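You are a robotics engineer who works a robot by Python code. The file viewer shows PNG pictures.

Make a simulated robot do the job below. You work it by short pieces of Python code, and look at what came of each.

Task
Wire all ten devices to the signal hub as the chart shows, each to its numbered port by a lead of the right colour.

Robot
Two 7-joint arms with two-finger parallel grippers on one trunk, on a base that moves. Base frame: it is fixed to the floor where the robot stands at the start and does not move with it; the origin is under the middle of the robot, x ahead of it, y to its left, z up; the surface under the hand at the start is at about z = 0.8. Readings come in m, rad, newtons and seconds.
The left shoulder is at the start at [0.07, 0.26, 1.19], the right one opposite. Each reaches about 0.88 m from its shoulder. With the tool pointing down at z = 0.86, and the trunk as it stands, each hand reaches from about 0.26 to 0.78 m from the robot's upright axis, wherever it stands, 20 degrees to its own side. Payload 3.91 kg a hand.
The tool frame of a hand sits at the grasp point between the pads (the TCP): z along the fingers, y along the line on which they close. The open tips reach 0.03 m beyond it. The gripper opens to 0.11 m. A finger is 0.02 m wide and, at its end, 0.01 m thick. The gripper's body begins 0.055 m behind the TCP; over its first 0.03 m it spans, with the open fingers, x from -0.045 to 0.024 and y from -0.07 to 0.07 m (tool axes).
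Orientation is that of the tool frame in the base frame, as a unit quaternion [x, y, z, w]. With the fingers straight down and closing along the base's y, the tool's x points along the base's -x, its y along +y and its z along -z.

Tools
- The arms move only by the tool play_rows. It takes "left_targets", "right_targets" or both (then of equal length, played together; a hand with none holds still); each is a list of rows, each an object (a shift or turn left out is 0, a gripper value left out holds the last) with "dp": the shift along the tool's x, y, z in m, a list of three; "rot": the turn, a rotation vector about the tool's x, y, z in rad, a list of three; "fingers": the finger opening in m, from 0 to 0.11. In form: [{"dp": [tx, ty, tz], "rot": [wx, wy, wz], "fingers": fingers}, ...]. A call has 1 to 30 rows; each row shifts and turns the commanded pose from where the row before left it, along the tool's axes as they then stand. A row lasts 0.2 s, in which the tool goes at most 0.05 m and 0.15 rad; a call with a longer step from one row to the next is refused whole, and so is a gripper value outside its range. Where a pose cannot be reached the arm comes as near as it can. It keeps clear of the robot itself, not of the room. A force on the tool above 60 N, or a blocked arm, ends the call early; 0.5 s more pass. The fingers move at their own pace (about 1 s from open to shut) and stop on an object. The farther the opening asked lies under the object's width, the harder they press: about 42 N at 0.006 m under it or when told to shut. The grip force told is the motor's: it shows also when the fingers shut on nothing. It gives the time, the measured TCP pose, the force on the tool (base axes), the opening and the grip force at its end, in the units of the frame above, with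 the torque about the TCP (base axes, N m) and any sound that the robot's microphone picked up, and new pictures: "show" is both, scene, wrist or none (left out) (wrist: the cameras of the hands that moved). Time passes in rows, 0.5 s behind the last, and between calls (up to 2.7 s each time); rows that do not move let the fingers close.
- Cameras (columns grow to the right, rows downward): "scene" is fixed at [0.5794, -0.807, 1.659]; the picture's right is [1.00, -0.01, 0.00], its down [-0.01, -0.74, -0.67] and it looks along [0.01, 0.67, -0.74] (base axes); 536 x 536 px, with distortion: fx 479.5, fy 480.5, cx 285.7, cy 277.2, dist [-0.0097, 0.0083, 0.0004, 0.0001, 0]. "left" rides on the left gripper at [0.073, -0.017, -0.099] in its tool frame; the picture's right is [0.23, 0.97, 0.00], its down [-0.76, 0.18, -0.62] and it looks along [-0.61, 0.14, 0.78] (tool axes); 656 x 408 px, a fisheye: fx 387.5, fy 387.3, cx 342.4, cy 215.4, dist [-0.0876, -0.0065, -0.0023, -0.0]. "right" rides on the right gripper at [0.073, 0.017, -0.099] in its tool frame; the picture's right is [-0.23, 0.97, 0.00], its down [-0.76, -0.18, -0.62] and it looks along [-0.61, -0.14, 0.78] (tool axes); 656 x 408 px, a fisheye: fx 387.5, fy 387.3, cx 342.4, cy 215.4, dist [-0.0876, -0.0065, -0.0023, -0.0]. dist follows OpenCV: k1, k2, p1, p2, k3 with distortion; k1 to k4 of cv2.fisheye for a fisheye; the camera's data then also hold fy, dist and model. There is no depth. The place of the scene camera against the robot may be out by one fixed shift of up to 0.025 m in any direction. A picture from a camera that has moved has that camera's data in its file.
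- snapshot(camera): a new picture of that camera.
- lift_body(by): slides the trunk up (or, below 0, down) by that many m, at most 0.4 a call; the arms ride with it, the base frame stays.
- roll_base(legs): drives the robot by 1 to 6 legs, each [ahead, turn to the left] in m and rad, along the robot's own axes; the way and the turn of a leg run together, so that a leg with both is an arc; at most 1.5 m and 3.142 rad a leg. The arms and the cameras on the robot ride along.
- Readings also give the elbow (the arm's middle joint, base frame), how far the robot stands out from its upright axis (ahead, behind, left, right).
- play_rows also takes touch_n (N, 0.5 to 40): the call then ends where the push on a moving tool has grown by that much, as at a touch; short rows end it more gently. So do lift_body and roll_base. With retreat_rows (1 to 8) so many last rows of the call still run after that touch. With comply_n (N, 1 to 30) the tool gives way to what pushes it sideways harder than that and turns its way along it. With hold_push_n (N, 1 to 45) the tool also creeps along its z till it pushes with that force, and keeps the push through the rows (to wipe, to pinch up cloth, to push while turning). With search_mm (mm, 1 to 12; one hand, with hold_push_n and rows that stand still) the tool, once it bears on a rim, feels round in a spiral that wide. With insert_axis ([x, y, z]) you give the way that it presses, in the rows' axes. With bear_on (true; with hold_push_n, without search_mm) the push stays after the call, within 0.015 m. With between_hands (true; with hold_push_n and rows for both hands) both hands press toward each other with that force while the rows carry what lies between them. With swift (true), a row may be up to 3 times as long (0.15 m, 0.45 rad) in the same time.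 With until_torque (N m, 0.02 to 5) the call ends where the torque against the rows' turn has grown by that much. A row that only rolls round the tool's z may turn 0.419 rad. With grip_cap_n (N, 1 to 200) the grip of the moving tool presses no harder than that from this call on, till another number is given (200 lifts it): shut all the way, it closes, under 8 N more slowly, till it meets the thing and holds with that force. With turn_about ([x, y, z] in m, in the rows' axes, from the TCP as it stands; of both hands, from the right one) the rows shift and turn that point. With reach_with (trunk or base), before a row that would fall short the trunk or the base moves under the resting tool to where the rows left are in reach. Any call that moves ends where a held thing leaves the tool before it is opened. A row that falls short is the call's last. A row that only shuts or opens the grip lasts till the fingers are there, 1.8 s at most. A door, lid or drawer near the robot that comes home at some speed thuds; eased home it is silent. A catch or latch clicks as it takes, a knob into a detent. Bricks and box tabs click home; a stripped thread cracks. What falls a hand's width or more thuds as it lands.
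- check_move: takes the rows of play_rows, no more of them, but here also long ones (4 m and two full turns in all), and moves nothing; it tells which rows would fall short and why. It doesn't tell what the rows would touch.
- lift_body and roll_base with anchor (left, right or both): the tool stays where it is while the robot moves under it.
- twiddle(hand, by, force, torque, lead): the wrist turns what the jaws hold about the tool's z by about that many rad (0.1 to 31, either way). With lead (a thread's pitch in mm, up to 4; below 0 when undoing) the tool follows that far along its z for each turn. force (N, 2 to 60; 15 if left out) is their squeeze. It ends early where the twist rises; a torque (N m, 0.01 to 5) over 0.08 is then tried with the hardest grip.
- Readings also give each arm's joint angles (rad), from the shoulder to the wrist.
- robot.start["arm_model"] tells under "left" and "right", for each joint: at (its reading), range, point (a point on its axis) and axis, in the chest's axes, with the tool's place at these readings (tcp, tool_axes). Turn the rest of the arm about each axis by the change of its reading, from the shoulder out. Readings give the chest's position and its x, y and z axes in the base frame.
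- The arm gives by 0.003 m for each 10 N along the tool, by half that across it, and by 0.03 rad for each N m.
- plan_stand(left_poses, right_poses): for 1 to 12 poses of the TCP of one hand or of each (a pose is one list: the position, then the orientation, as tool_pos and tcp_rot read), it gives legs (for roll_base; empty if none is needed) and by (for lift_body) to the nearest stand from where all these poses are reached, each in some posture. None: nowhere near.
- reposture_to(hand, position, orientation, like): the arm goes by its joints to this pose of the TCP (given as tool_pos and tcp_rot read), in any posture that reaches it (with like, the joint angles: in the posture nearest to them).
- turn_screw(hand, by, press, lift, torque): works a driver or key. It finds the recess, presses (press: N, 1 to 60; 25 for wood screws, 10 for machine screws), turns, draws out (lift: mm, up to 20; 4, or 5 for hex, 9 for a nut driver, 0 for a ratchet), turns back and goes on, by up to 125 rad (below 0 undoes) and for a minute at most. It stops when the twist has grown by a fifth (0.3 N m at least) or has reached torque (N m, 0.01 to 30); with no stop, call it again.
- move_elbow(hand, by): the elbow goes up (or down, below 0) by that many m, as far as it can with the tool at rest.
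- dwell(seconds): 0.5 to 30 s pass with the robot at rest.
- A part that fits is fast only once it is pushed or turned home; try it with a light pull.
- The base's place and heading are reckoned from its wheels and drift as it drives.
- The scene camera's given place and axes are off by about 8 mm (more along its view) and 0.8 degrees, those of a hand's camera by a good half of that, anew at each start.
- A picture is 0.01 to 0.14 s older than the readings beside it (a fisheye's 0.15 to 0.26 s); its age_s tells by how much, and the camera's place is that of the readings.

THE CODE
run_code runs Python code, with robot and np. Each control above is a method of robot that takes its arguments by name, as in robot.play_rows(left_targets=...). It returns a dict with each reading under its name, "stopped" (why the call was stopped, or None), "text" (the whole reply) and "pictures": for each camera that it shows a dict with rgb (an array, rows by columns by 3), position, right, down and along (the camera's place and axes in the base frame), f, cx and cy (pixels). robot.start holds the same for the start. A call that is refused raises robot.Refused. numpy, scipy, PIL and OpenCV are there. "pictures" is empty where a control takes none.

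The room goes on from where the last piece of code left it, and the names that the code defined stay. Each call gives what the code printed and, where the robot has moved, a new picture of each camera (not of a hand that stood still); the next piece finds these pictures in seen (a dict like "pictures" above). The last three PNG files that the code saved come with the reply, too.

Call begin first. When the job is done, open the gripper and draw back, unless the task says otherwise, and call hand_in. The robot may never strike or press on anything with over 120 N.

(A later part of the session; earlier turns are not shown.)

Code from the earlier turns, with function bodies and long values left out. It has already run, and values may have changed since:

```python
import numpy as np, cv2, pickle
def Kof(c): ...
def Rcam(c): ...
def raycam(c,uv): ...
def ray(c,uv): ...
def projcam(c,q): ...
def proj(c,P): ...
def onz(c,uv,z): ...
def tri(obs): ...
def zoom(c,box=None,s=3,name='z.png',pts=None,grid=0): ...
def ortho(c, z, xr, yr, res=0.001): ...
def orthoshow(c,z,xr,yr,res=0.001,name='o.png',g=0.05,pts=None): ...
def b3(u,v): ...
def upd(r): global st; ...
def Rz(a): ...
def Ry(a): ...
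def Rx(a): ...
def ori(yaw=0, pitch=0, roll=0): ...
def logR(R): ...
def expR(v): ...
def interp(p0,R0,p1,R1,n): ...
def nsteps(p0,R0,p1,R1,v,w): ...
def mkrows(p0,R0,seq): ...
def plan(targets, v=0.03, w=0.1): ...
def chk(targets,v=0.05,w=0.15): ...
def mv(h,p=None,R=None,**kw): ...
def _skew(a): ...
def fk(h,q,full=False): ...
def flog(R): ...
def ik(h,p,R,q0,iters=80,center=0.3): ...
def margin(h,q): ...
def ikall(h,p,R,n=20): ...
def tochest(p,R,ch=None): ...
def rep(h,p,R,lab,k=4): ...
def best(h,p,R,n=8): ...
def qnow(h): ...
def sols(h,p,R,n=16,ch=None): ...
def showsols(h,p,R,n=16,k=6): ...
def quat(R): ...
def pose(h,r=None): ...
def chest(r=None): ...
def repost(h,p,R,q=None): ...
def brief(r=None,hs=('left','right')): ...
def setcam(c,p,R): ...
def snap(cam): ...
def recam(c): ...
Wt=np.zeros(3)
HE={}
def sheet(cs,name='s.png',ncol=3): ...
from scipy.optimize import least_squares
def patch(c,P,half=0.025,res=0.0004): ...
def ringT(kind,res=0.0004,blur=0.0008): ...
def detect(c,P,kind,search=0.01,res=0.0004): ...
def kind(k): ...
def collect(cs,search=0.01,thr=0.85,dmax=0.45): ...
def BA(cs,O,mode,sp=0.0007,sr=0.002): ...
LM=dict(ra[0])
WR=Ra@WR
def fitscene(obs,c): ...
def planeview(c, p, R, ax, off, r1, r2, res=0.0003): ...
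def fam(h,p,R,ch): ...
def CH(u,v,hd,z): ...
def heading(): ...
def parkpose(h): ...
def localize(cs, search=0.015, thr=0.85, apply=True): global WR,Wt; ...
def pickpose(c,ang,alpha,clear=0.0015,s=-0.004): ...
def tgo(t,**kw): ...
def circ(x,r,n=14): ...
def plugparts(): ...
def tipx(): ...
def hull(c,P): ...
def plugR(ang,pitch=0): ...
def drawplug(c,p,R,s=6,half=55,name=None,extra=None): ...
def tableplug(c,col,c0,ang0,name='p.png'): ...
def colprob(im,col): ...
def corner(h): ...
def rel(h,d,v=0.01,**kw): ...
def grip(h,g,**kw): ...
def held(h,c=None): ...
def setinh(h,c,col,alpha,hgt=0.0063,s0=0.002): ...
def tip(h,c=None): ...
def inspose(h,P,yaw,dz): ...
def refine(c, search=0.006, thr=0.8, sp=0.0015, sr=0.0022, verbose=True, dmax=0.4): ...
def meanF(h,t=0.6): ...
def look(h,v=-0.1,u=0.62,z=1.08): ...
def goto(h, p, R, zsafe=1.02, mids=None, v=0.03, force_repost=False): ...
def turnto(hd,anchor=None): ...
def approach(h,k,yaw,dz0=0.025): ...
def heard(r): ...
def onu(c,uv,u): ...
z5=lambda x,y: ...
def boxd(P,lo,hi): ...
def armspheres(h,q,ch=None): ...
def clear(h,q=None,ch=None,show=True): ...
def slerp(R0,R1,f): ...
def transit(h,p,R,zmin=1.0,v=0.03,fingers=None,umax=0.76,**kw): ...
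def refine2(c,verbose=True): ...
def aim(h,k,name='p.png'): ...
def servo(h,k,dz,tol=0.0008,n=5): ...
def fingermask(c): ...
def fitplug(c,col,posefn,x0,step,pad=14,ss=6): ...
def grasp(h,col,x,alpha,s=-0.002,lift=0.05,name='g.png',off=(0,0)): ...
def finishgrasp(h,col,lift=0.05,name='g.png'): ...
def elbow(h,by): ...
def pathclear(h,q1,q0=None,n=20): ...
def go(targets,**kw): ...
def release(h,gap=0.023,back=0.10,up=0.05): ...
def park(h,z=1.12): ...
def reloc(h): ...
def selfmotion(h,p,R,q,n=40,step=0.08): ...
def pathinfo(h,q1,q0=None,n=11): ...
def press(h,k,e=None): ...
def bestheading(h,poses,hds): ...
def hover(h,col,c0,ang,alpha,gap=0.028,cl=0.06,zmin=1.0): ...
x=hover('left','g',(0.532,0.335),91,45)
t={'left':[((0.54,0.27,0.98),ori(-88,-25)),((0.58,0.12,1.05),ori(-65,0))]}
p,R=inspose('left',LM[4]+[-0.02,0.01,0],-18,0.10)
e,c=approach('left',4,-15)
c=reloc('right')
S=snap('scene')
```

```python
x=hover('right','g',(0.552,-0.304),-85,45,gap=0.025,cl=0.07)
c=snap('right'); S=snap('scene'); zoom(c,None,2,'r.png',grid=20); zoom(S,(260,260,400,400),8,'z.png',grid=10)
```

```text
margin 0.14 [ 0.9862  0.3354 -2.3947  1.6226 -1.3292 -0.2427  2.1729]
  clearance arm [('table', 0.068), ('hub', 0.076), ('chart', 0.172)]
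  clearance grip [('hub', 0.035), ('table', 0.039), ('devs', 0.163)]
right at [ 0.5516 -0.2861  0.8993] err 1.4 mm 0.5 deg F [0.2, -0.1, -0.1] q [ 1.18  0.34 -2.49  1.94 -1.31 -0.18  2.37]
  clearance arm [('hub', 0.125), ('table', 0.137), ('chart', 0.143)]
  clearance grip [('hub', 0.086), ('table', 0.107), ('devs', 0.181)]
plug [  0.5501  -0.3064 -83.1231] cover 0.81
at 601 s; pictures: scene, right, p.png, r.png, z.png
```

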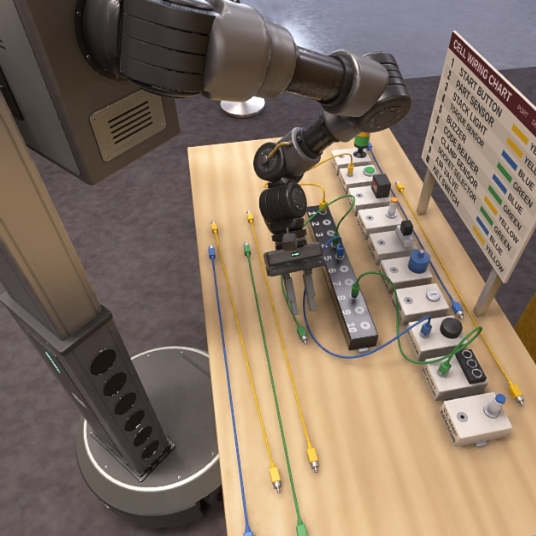

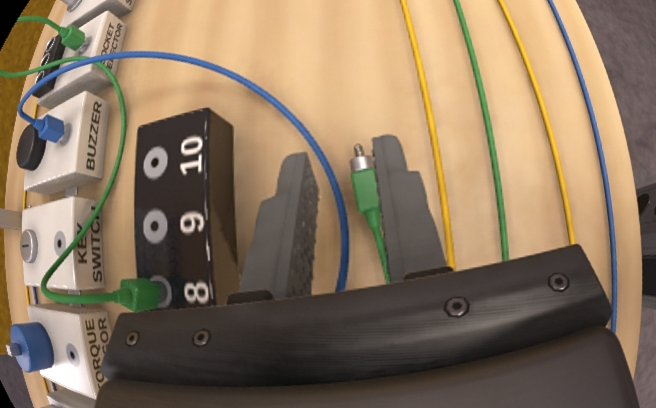

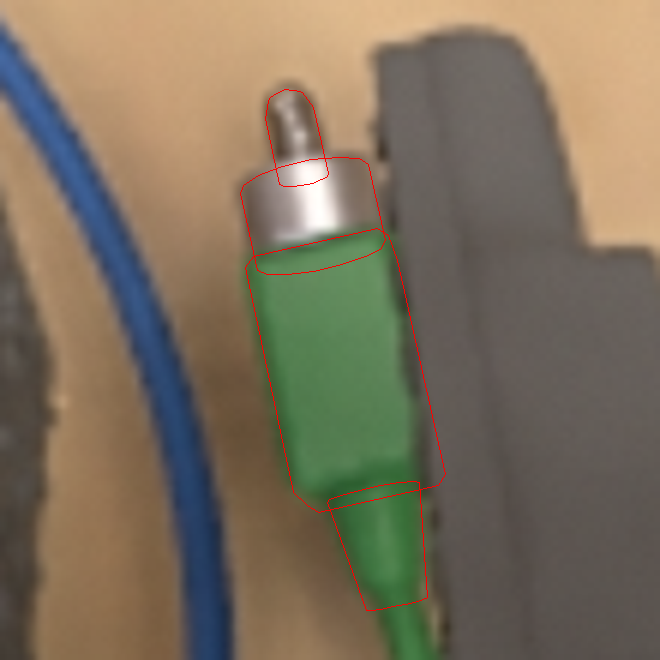

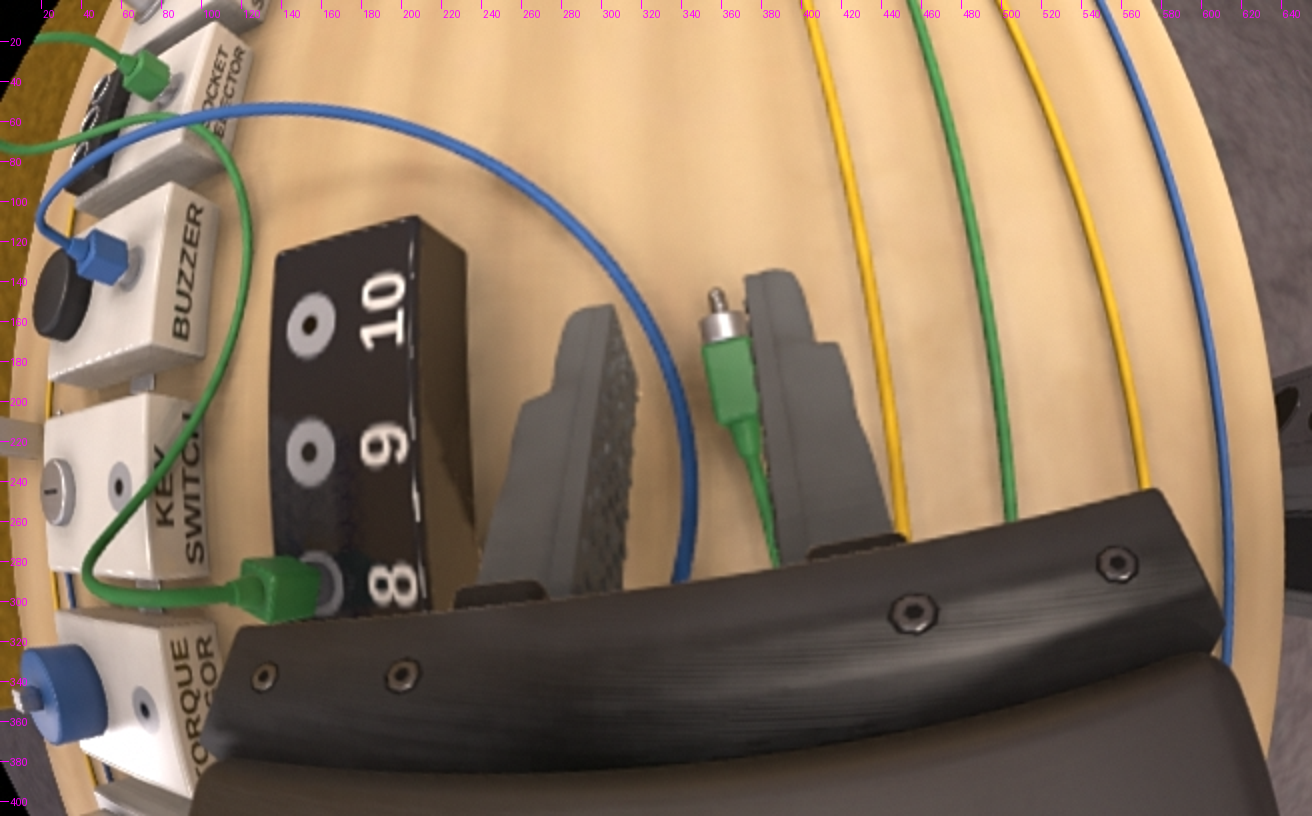

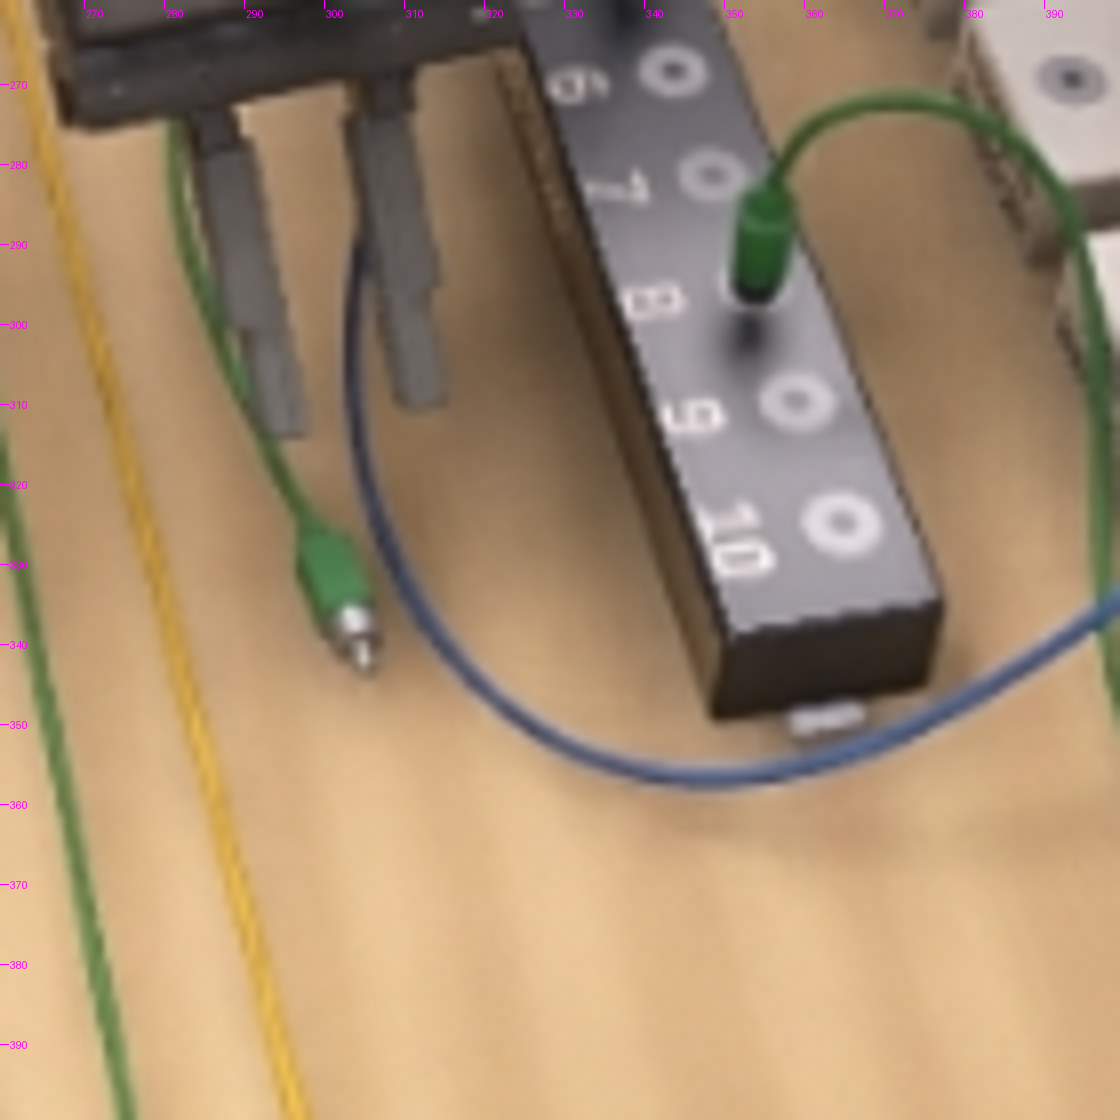

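```python
p,R=pickpose(x,x[2],45,clear=0.017)
tgo({'right':[(p+[-0.02,0,0.045],R),(p+[-0.02,0,0],R),(p+[0.002,0,0],R)]},v=0.008,touch_n=3)
c=snap('right'); x=tableplug(c,'g',x,x[2]); S=snap('scene'); zoom(S,(260,260,400,400),6,'z.png',grid=10)
```

```text
right at [ 0.5514 -0.2881  0.8444] err 1.9 mm 0.3 deg F [-0.1, 0.0, 0.1] q [ 1.06  0.29 -2.51  1.72 -1.27 -0.22  2.25]
plug [  0.5513  -0.3074 -82.6564] cover 0.86
at 606 s; pictures: scene, right, p.png, z.png
```

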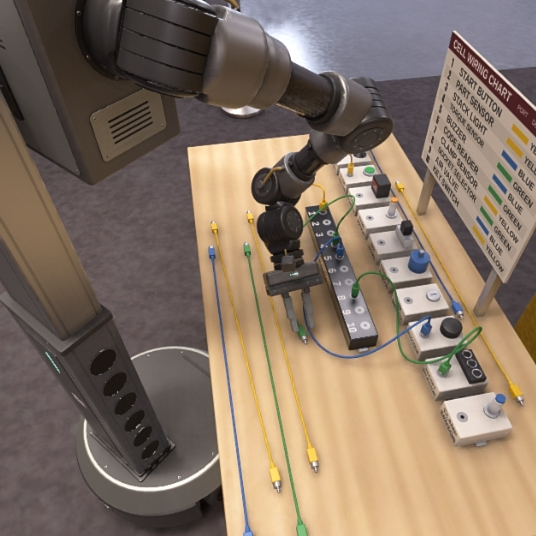

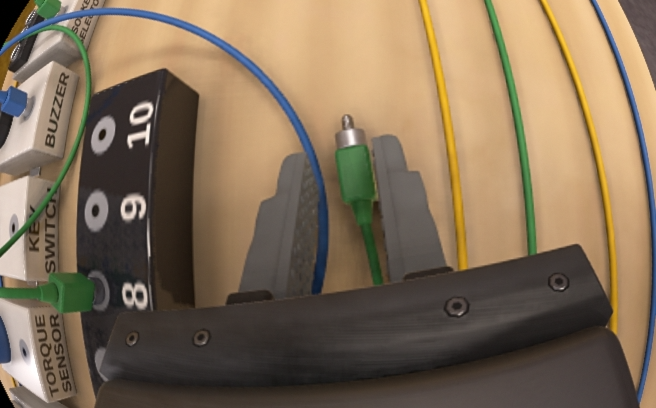

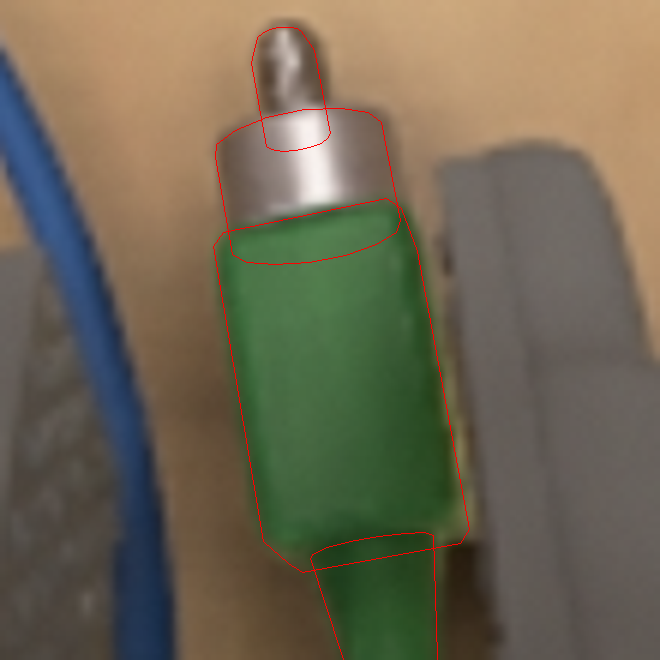

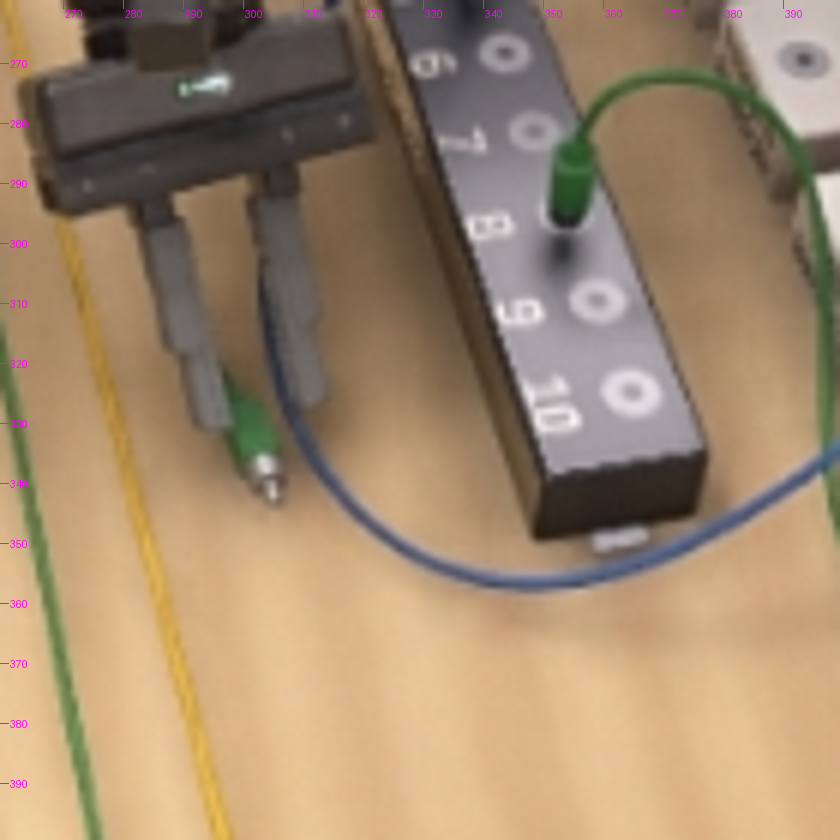

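```python
p,R=pickpose(x,x[2],45,clear=0.017)
tgo({'right':[(p+[-0.003,0,0.075],R),(p+[-0.035,0,0.075],R),(p+[-0.035,0,0],R)]},v=0.012,touch_n=3)
c1=snap('right')
tgo({'right':[(p+[0.002,0,0],R)]},v=0.006,touch_n=3)
c=snap('right'); x=tableplug(c,'g',x,x[2]); sheet([c1,c],'s.png',2); S=snap('scene'); zoom(S,(260,260,400,400),6,'z.png',grid=10)
```

```text
right at [ 0.512  -0.29    0.8455] err 2.0 mm 0.3 deg F [0.6, -0.5, 0.1] q [ 1.01  0.24 -2.49  1.79 -1.3  -0.25  2.37]
right at [ 0.5524 -0.2874  0.8464] err 2.6 mm 0.3 deg F [0.1, -0.1, -0.3] q [ 1.06  0.31 -2.49  1.74 -1.28 -0.23  2.24]
plug [  0.5535  -0.3064 -83.0731] cover 0.89
at 615 s; pictures: scene, p.png, s.png, z.png
```

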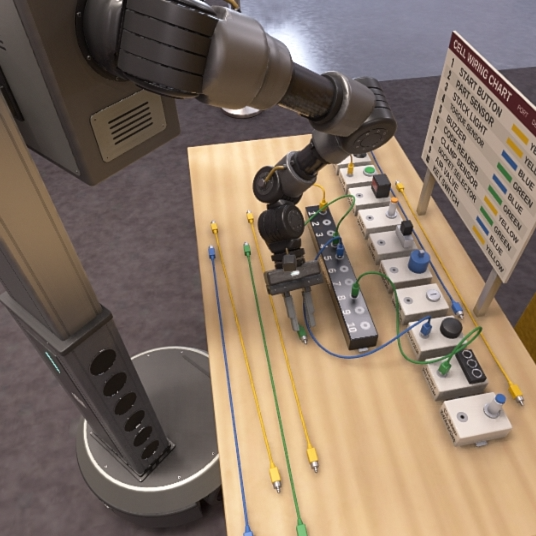

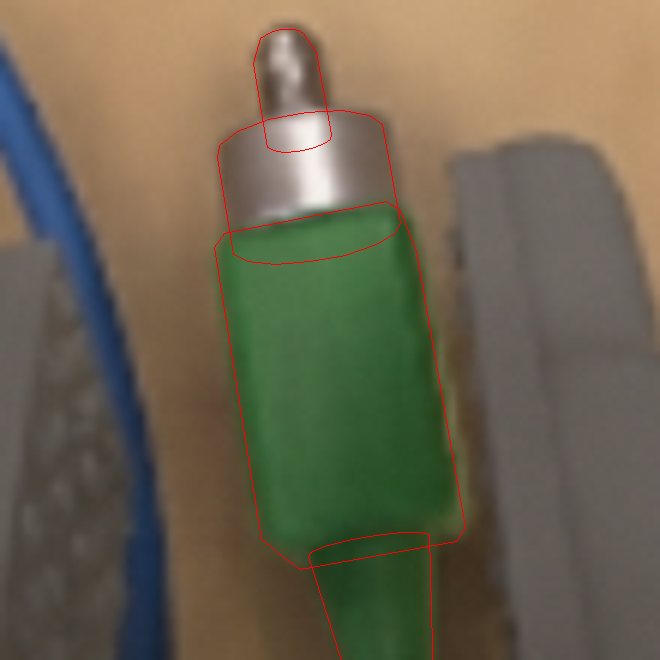

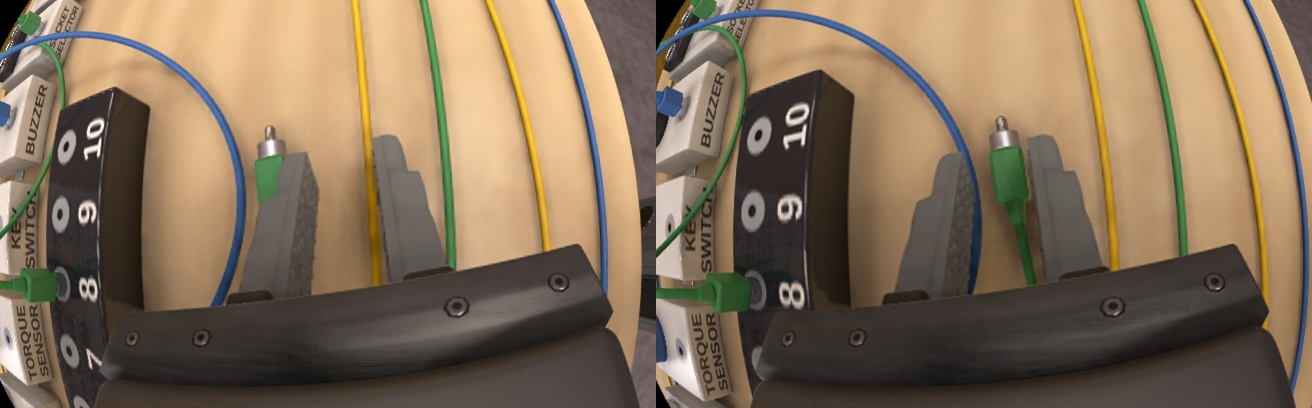

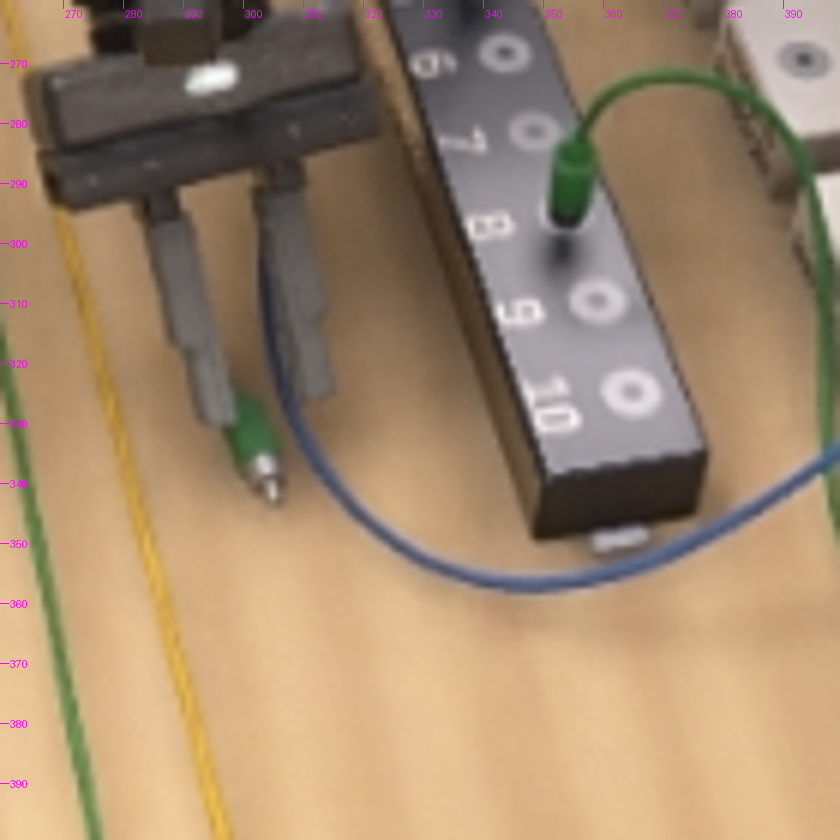

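```python
def strand_u(c,col,z,v,ur):
    us=np.arange(ur[0],ur[1],0.0002); uv=proj(c,np.c_[us,np.full(len(us),v),np.full(len(us),z)]).astype(np.float32)
    pr=cv2.remap(colprob(c['rgb'],col),uv[:,:1].copy(),uv[:,1:].copy(),cv2.INTER_LINEAR)[:,0]
    return (us*pr).sum()/max(pr.sum(),1e-6)
for v in (-0.33,-0.30,-0.27):
    print(v,[(z,round(strand_u(c1,'b',z,v,(0.54,0.62)),4),round(strand_u(c,'b',z,v,(0.54,0.62)),4)) for z in (0.803,0.81,0.82,0.83,0.84)])
```

```text
-0.33 [(0.803, np.float64(0.5754), np.float64(0.5792)), (0.81, np.float64(0.5729), np.float64(0.5783)), (0.82, np.float64(0.5695), np.float64(0.5772)), (0.83, np.float64(0.5664), np.float64(0.5763)), (0.84, np.float64(0.5634), np.float64(0.5757))]
-0.3 [(0.803, np.float64(0.5697), np.float64(0.5699)), (0.81, np.float64(0.5666), np.float64(0.5683)), (0.82, np.float64(0.5622), np.float64(0.5665)), (0.83, np.float64(0.5578), np.float64(0.5647)), (0.84, np.float64(0.5534), np.float64(0.5631))]
-0.27 [(0.803, np.float64(0.5755), np.float64(0.5718)), (0.81, np.float64(0.5722), np.float64(0.5703)), (0.82, np.float64(0.5675), np.float64(0.5681)), (0.83, np.float64(0.5628), np.float64(0.5659)), (0.84, np.float64(0.5581), np.float64(0.5637))]
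at 615 s; pictures: none, as the robot has not moved
```

```python
p,R=pickpose((0.545,-0.347),-87,45,clear=0.002,s=0)
tgo({'right':[(p+[0,0,0.018],R),(p,R)]},v=0.008,touch_n=3)
tgo({'right':[(p+[0.042,0.004,0],R)]},v=0.005,touch_n=3)
p2,R2=pickpose(x,x[2],45,clear=0.022)
tgo({'right':[(p+[0.036,0.004,0.022],R),(p2,R2)]},v=0.008,touch_n=3)
c=snap('right'); x=tableplug(c,'g',x,x[2]); print([round(strand_u(c,'b',0.803,v,(0.54,0.62)),4) for v in (-0.32,-0.30,-0.28)])
```

```text
right at [ 0.5428 -0.3353  0.8318] err 3.1 mm 0.4 deg F [0.5, -0.8, -0.6] q [ 0.99  0.41 -2.48  1.72 -1.25 -0.29  2.22]
STOPPED: stopped in row 7 (right hand): the force on the tool changed by as much as was asked; the commanded pose now lies on the row's line, as far along as the tool got
right at [ 0.5681 -0.3313  0.8315] err 18.3 mm 0.3 deg F [-1.2, 0.1, -0.3] q [ 1.    0.44 -2.44  1.67 -1.26 -0.28  2.13]
right at [ 0.5527 -0.2876  0.8501] err 1.7 mm 0.2 deg F [0.3, -0.1, 0.0] q [ 1.03  0.35 -2.4   1.74 -1.37 -0.27  2.24]
plug [  0.5508  -0.3067 -82.4476] cover 0.83
[np.float64(0.5727), np.float64(0.5674), np.float64(0.5661)]
at 624 s; pictures: scene, p.png
```

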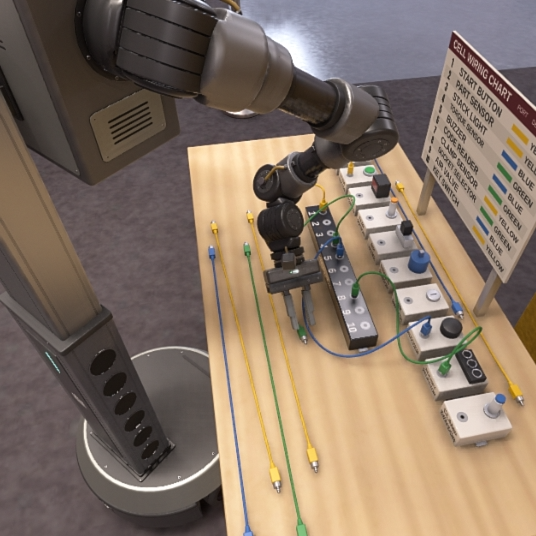

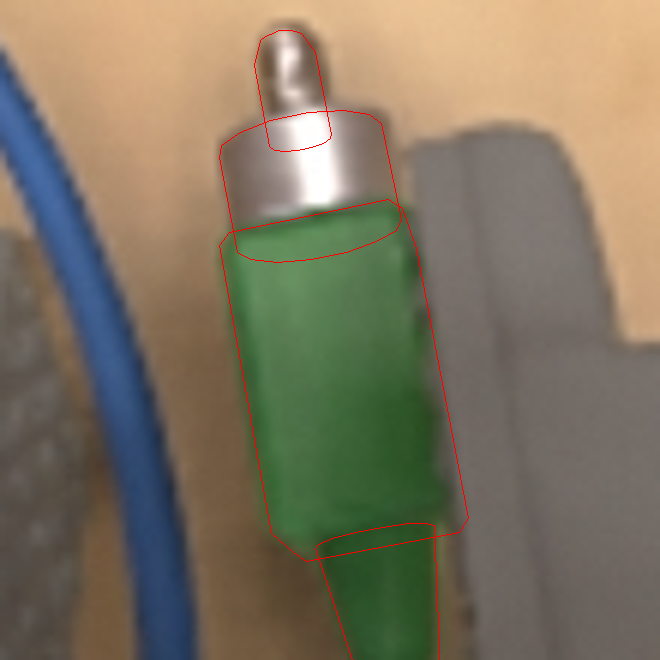

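```python
p,R=pickpose(x,x[2],45,clear=0.0075,s=0)
tgo({'right':[(p,R)]},v=0.005,touch_n=3)
grip('right',0.0)
rel('right',[-0.013,0,0.0005],v=0.004,touch_n=4)
grip('right',0.023)
x[0]-=0.013
c=snap('right'); x=tableplug(c,'g',x,x[2]); print([round(strand_u(c,'b',0.803,v,(0.53,0.62)),4) for v in (-0.32,-0.30,-0.28)], strand_u(c,'y',0.803,-0.30,(0.495,0.525)))
```

```text
right at [ 0.5484 -0.2922  0.8354] err 1.0 mm 0.2 deg F [-0.4, -0.9, 0.1] q [ 0.99  0.34 -2.41  1.69 -1.35 -0.29  2.21]
right p [ 0.5484 -0.2921  0.8353] F [0.  0.1 0.4] T [0.01, -0.03, -0.03] gap 0.0137 41.7 q [ 0.99  0.34 -2.41  1.69 -1.35 -0.29  2.21]
right p [ 0.5347 -0.2931  0.8366] F [-0.8  0.1  1. ] T [0.0, -0.02, 0.01] gap 0.0226 0.1 q [ 0.98  0.32 -2.4   1.72 -1.36 -0.3   2.26]
plug [  0.5373  -0.3087 -83.1704] cover 0.85
[np.float64(0.5713), np.float64(0.0), np.float64(0.0)] 0.5049944008212299
at 628 s; pictures: scene, right, p.png
```

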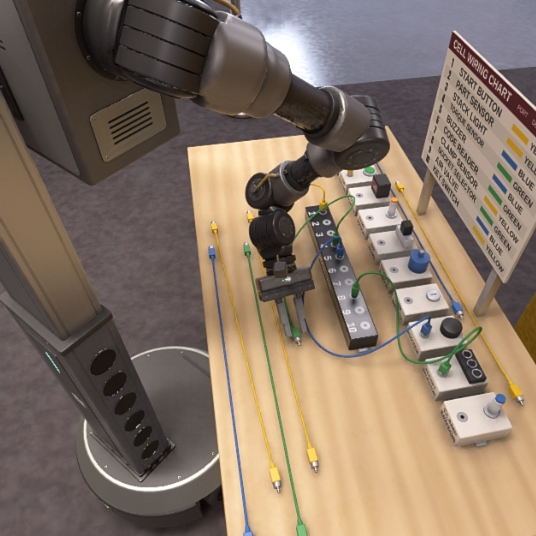

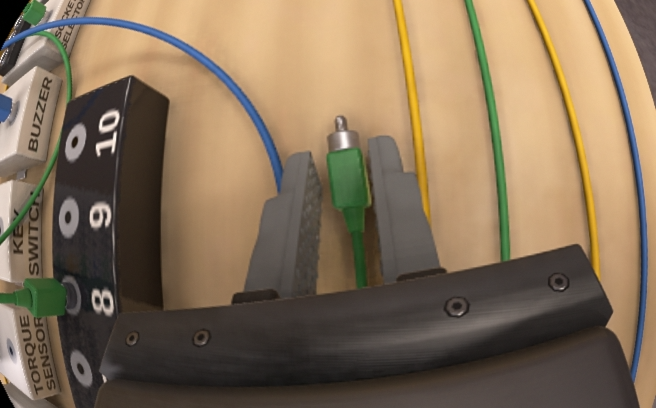

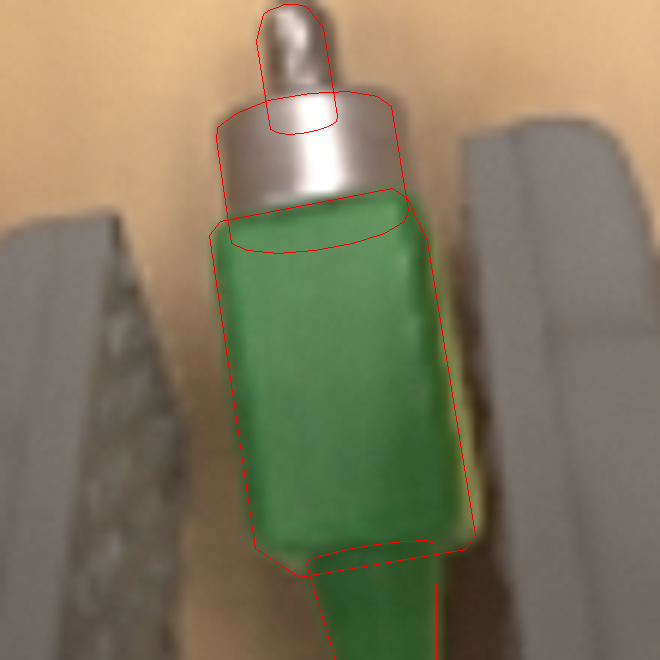

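```python
grasp('right','g',x,45)
t={'right':[((0.56,-0.28,0.97),ori(90,-30)),((0.64,-0.22,1.04),ori(60,0))]}
tgo(t,v=0.025,touch_n=4)
turnto(25,'right'); brief(hs=('right',))
p,R=inspose('right',LM['torque']+[-0.01,0,0],18,0.11)
tgo({'right':[(p,R)]},v=0.025,touch_n=4); clear('right')
c=reloc('right'); zoom(c['rgb'][::-1,::-1],None,2,'r.png')
cl=snap('left'); zoom(cl['rgb'][::-1,::-1],None,2,'l.png')
```

```text
plug [  0.5384  -0.3081 -83.4093] cover 0.84
plug [  0.5376  -0.3082 -83.8803] cover 0.82
touch True corner height -0.0 mm F [0.8, -1.0, -0.1]
right p [ 0.5364 -0.2918  0.8287] F [-0.   0.3  0.9] T [0.03, -0.02, 0.01] gap 0.0135 41.6 q [ 0.97  0.32 -2.41  1.67 -1.34 -0.26  2.23]
in hand: s=2.3 mm cover 0.84
right p [ 0.5349 -0.2934  0.8782] F [-0.4 -0.  -0.4] T [0.01, 0.0, -0.01] gap 0.0135 42.2 q [ 1.08  0.33 -2.45  1.89 -1.36 -0.24  2.38]
right at [ 0.6413 -0.2196  1.0401] err 1.3 mm 0.5 deg F [1.3, 0.6, 0.8] q [ 1.59  1.12 -2.16  2.37 -1.13 -0.39  2.4 ]
heading 25.3 chest [ 0.1584 -0.1368  1.4253] None
right p [ 0.642  -0.219   1.0391] F [-0.3 -0.2 -0.7] T [-0.01, 0.01, 0.02] gap 0.0135 42.0 q [ 1.55  0.72 -2.06  2.13 -1.14 -0.26  2.32]
right at [ 0.7581 -0.2087  0.9985] err 1.9 mm 0.4 deg F [0.4, -0.1, -0.4] q [ 1.19  0.91 -2.04  2.   -0.13 -1.11  2.06]
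  clearance arm [('hub', 0.196), ('tops', 0.198), ('chart', 0.202)]
  clearance grip [('hub', 0.152), ('tops', 0.169), ('chart', 0.171)]
too few rings 0
at 654 s; pictures: scene, right, left, g.png, r.png, l.png
```

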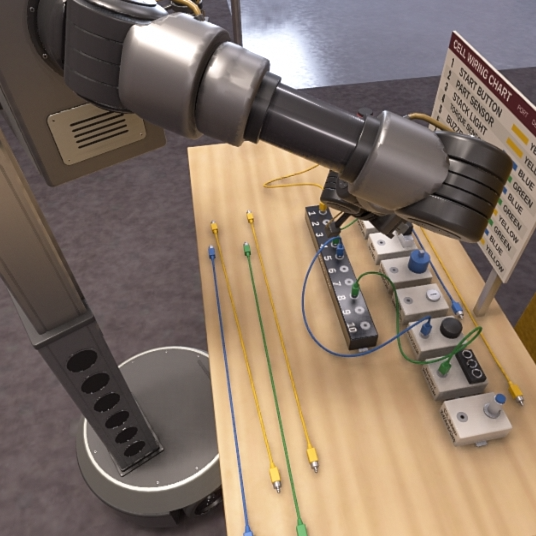

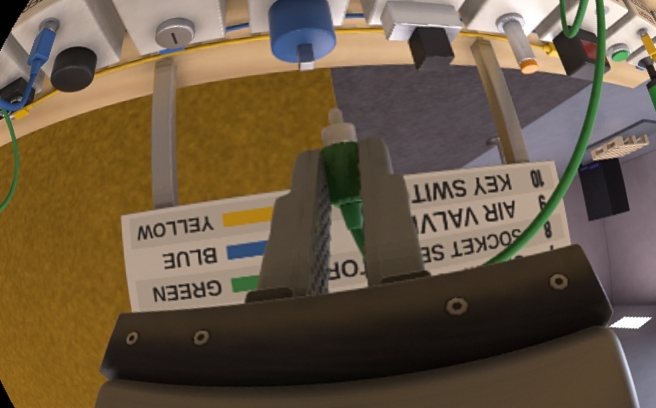

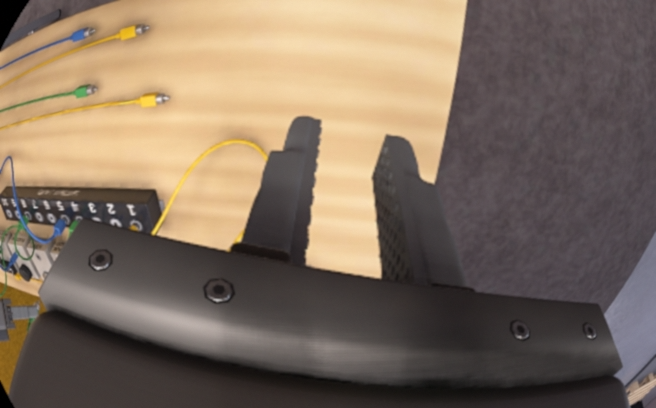

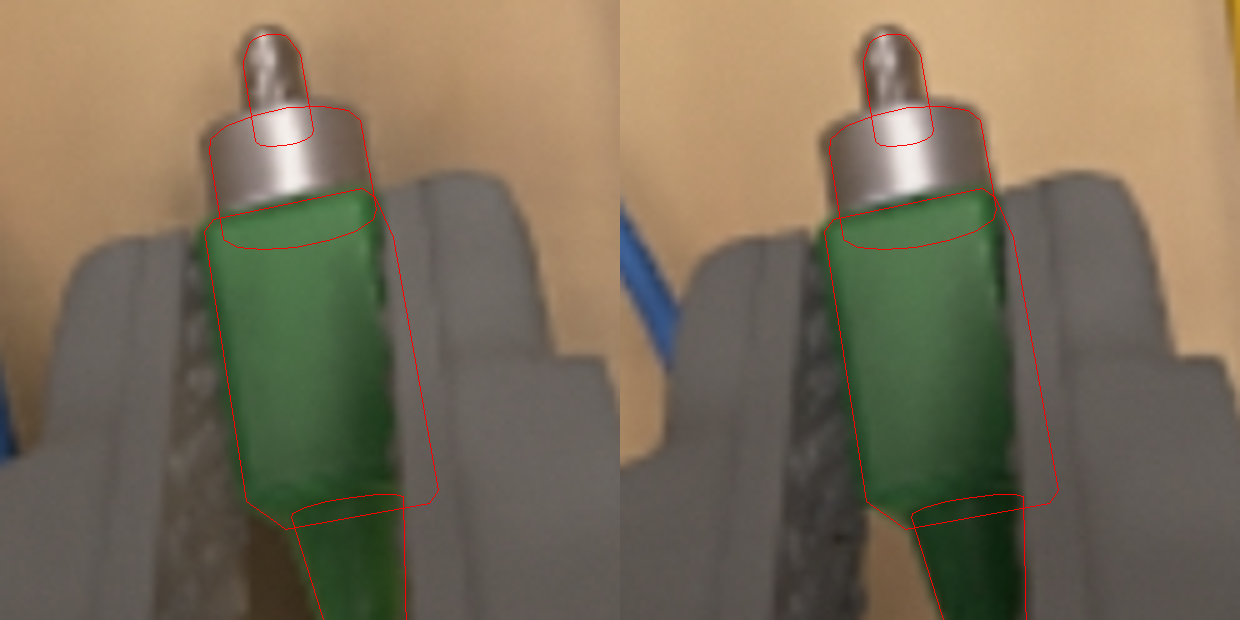

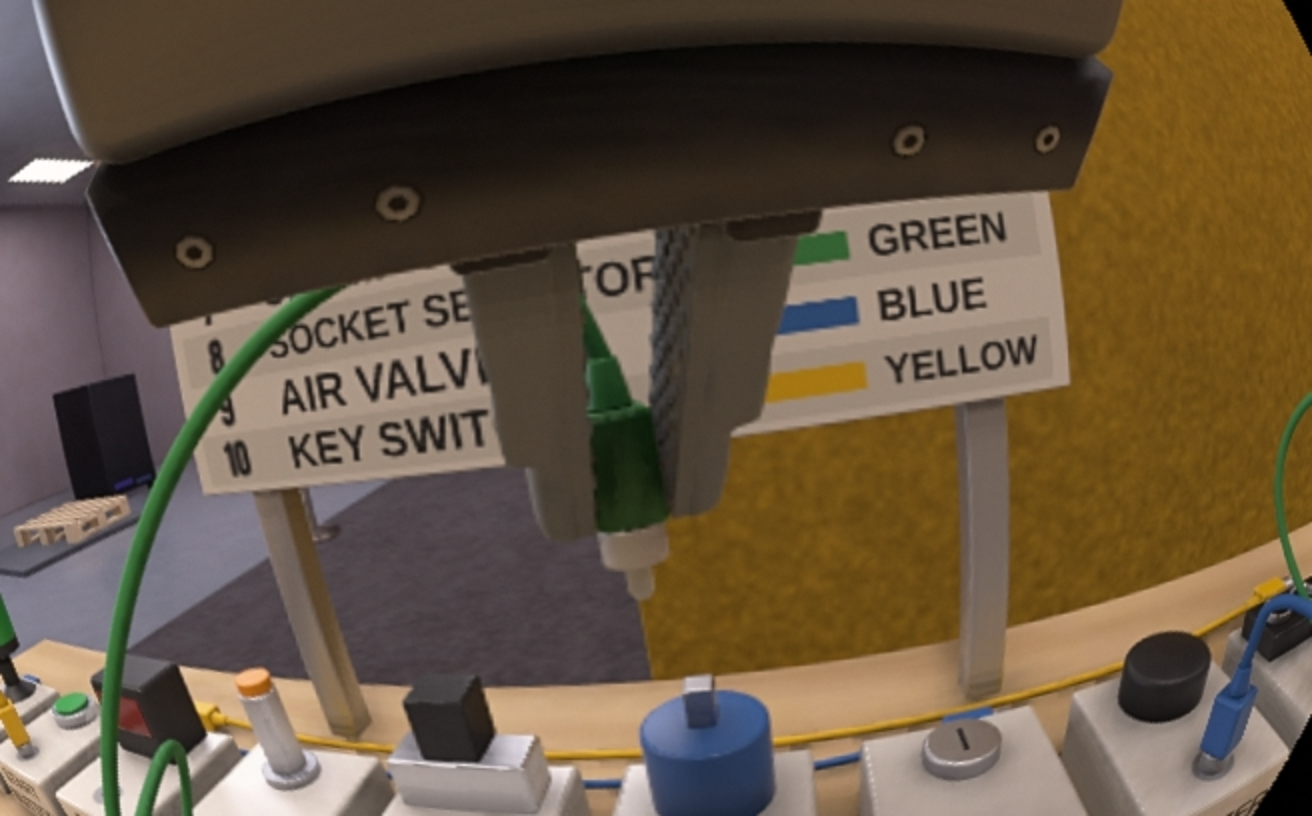

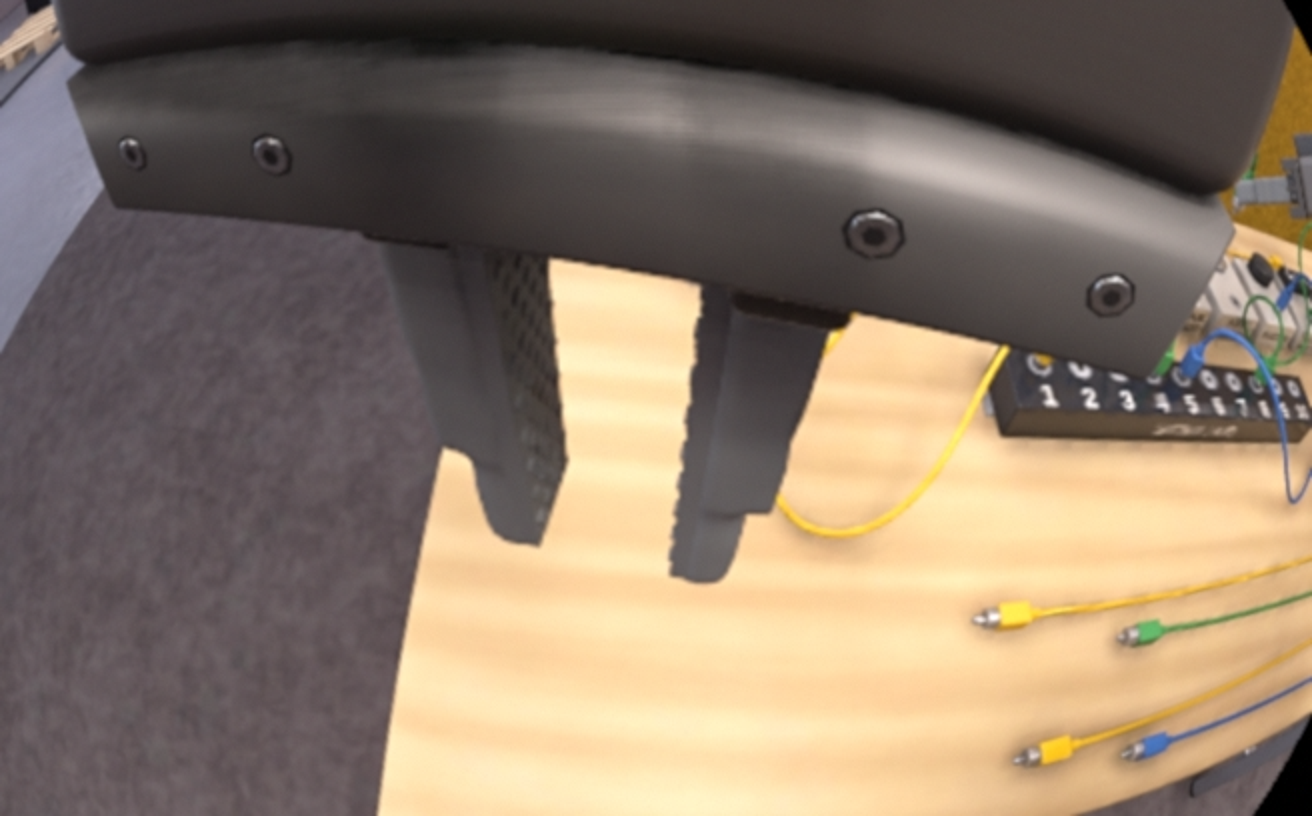

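```python
p,R=inspose('right',LM['torque'],18,0.04)
tgo({'right':[(p,R)]},v=0.012,touch_n=4); c=reloc('right')
e,c=approach('right','torque',18)
```

```text
right at [ 0.7662 -0.211   0.9248] err 2.9 mm 0.4 deg F [0.4, -0.1, -0.7] q [ 1.09  0.8  -2.17  1.78  0.18 -1.02  1.93]
localize n=3 shift 7.9 7.0 mm yaw -0.13 rms 2.0
localize n=3 shift 0.0 -0.0 mm yaw -0.04 rms 2.0
  socket-tip [  2.6   5.5 -24.6] rings ['part', 'air'] corr [-3.  -5.9  0. ] px 0.20 tilt 0.3
  socket-tip [  1.3   1.5 -11.2] rings ['part', 'air'] corr [-4.1 -8.   0.1] px 0.20 tilt 0.3
  socket-tip [ 1.6  1.1 -6.6] rings ['part', 'air'] corr [-4.3 -8.7 -2.3] px 0.11 tilt 0.3
  socket-tip [ 0.  -0.6 -6.4] rings ['part', 'air'] corr [-3.9 -7.3 -0.7] px 0.13 tilt 0.3
at 660 s; pictures: scene, right, p.png
```

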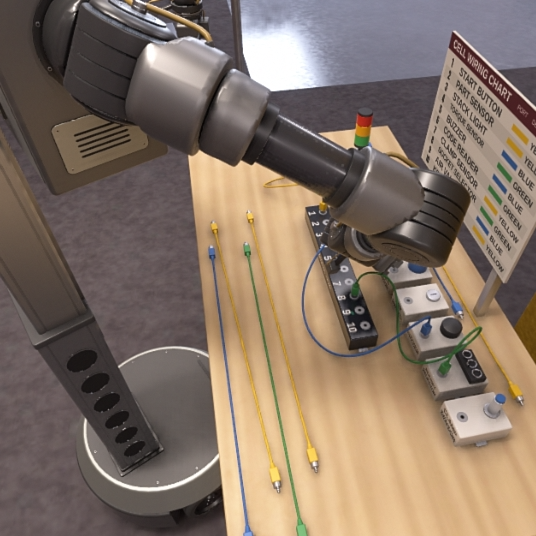

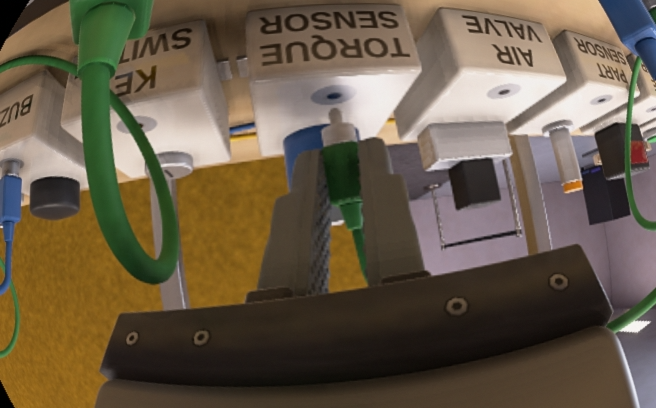

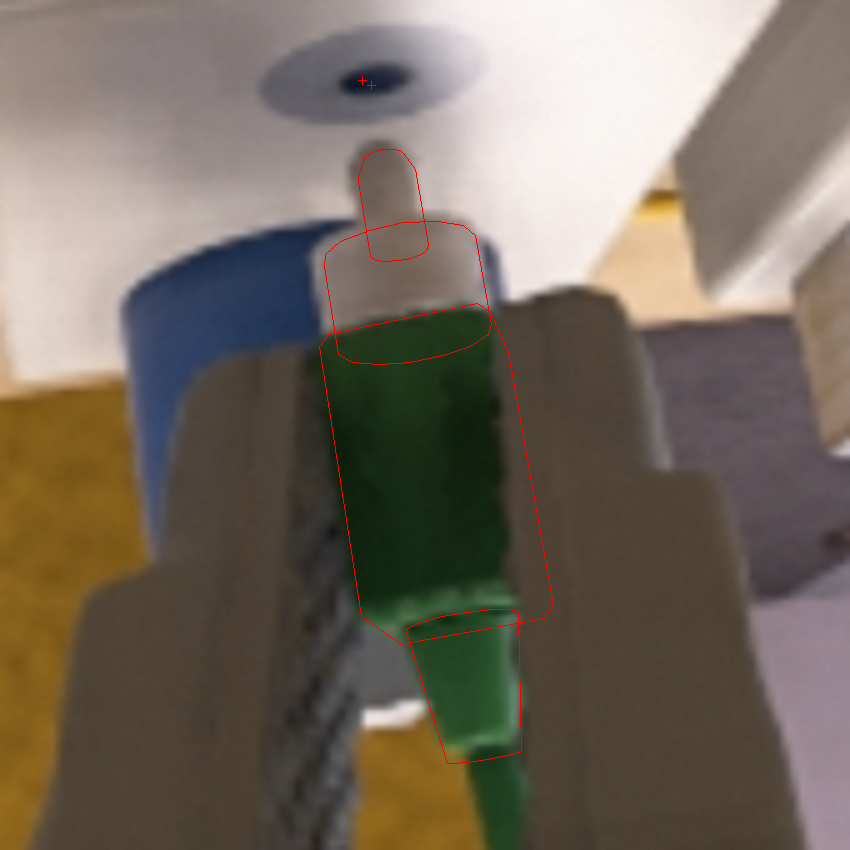

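```python
_detect=detect
def detect(c,P,kind,search=0.01,res=0.0004):
    d=_detect(c,P,kind,search,res)
    if d is None or d[1]>0.88: return d
    # flatten the light and try again
    dist=np.linalg.norm(P-c['position']); T,m=ringT(kind,res,max(0.0005,dist/c['f']*1.1))
    im,n=patch(c,P,0.0135+search+0.006,res); g=np.log(im.astype(np.float32).mean(2)+8)
    sg=0.004/res; g=g-cv2.GaussianBlur(g,(0,0),sg); k=int(0.006/res); g=g[k:-k,k:-k]; n-=k
    Tp=np.log(cv2.copyMakeBorder(T,30,30,30,30,cv2.BORDER_REPLICATE)); Tp=(Tp-cv2.GaussianBlur(Tp,(0,0),sg))[30:-30,30:-30]
    M=cv2.matchTemplate(np.ascontiguousarray(g),np.ascontiguousarray(Tp),cv2.TM_CCOEFF_NORMED); i,j=np.unravel_index(M.argmax(),M.shape)
    if i in(0,M.shape[0]-1) or j in(0,M.shape[1]-1) or M[i,j]-0.03<d[1]: return d
    di=0.5*(M[i-1,j]-M[i+1,j])/(M[i-1,j]-2*M[i,j]+M[i+1,j]); dj=0.5*(M[i,j-1]-M[i,j+1])/(M[i,j-1]-2*M[i,j]+M[i,j+1])
    Q=np.array([P[0]-(i+di+m-n)*res,P[1]-(j+dj+m-n)*res,P[2]])
    return proj(c,Q)[0],float(M[i,j]-0.03),Q
def reloc(h,c=None):
    global WR,Wt
    c=c or snap(h); O=collect([c],0.018,0.85,0.5)
    if len(O)<3: print('reloc: too few rings',len(O)); return c
    hp,hR=HE[h]; L=np.array([LM[o[1]] for o in O]); U=np.array([o[2] for o in O]); b=chest()[0]
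    def f(x):
        Rr=Rz(x[8]); p=Rr@(c['tp']+x[:3]-b)+b+[x[6],x[7],0]; R=Rr@expR(x[3:6])@c['tR']
        return np.r_[((projcam(c,(L-(p+R@hp))@(R@hR))-U)/0.3).ravel(),x[:3]/0.001,x[3:6]/0.0025,x[6:8]/0.004,x[8]/0.6]
    s=least_squares(f,np.zeros(9),loss='soft_l1',x_scale=np.r_[[0.001]*8,0.1]); x=s.x
    Rr=Rz(x[8]); t=b+[x[6],x[7],0]-Rr@b; old=c['tp'].copy()
    WR=Rr@WR; Wt=Rr@Wt+t; c['tp']=Rr@c['tp']+t; c['tR']=Rr@c['tR']; recam(c)
    print('reloc n=%d hand shift'%len(O),np.round((c['tp']-old)*1e3,1),'yaw %.2f px %.2f'%(x[8],s.fun[:-9].std()*0.3))
    return c
Wt=Wt+np.array([-0.004,-0.0075,0])
reloc('right')
e,c=servo('right','torque',0.005); e,c=aim('right','torque')
```

```text
reloc n=3 hand shift [-1.6 -1.   0. ] yaw -0.08 px 0.04
  socket-tip [ 1.8  0.7 -7.1] rings ['part', 'air', 'torque'] corr [-0.   0.   0.1] px 0.04 tilt 0.3
  socket-tip [-0.6  0.1 -6.1] rings ['part', 'air', 'torque'] corr [-1.3 -2.1  1.5] px 0.07 tilt 0.3
  socket-tip [-0.6  0.1 -6.1] rings ['part', 'air', 'torque'] corr [-1.3 -2.1  1.5] px 0.07 tilt 0.3
at 661 s; pictures: scene, p.png
```

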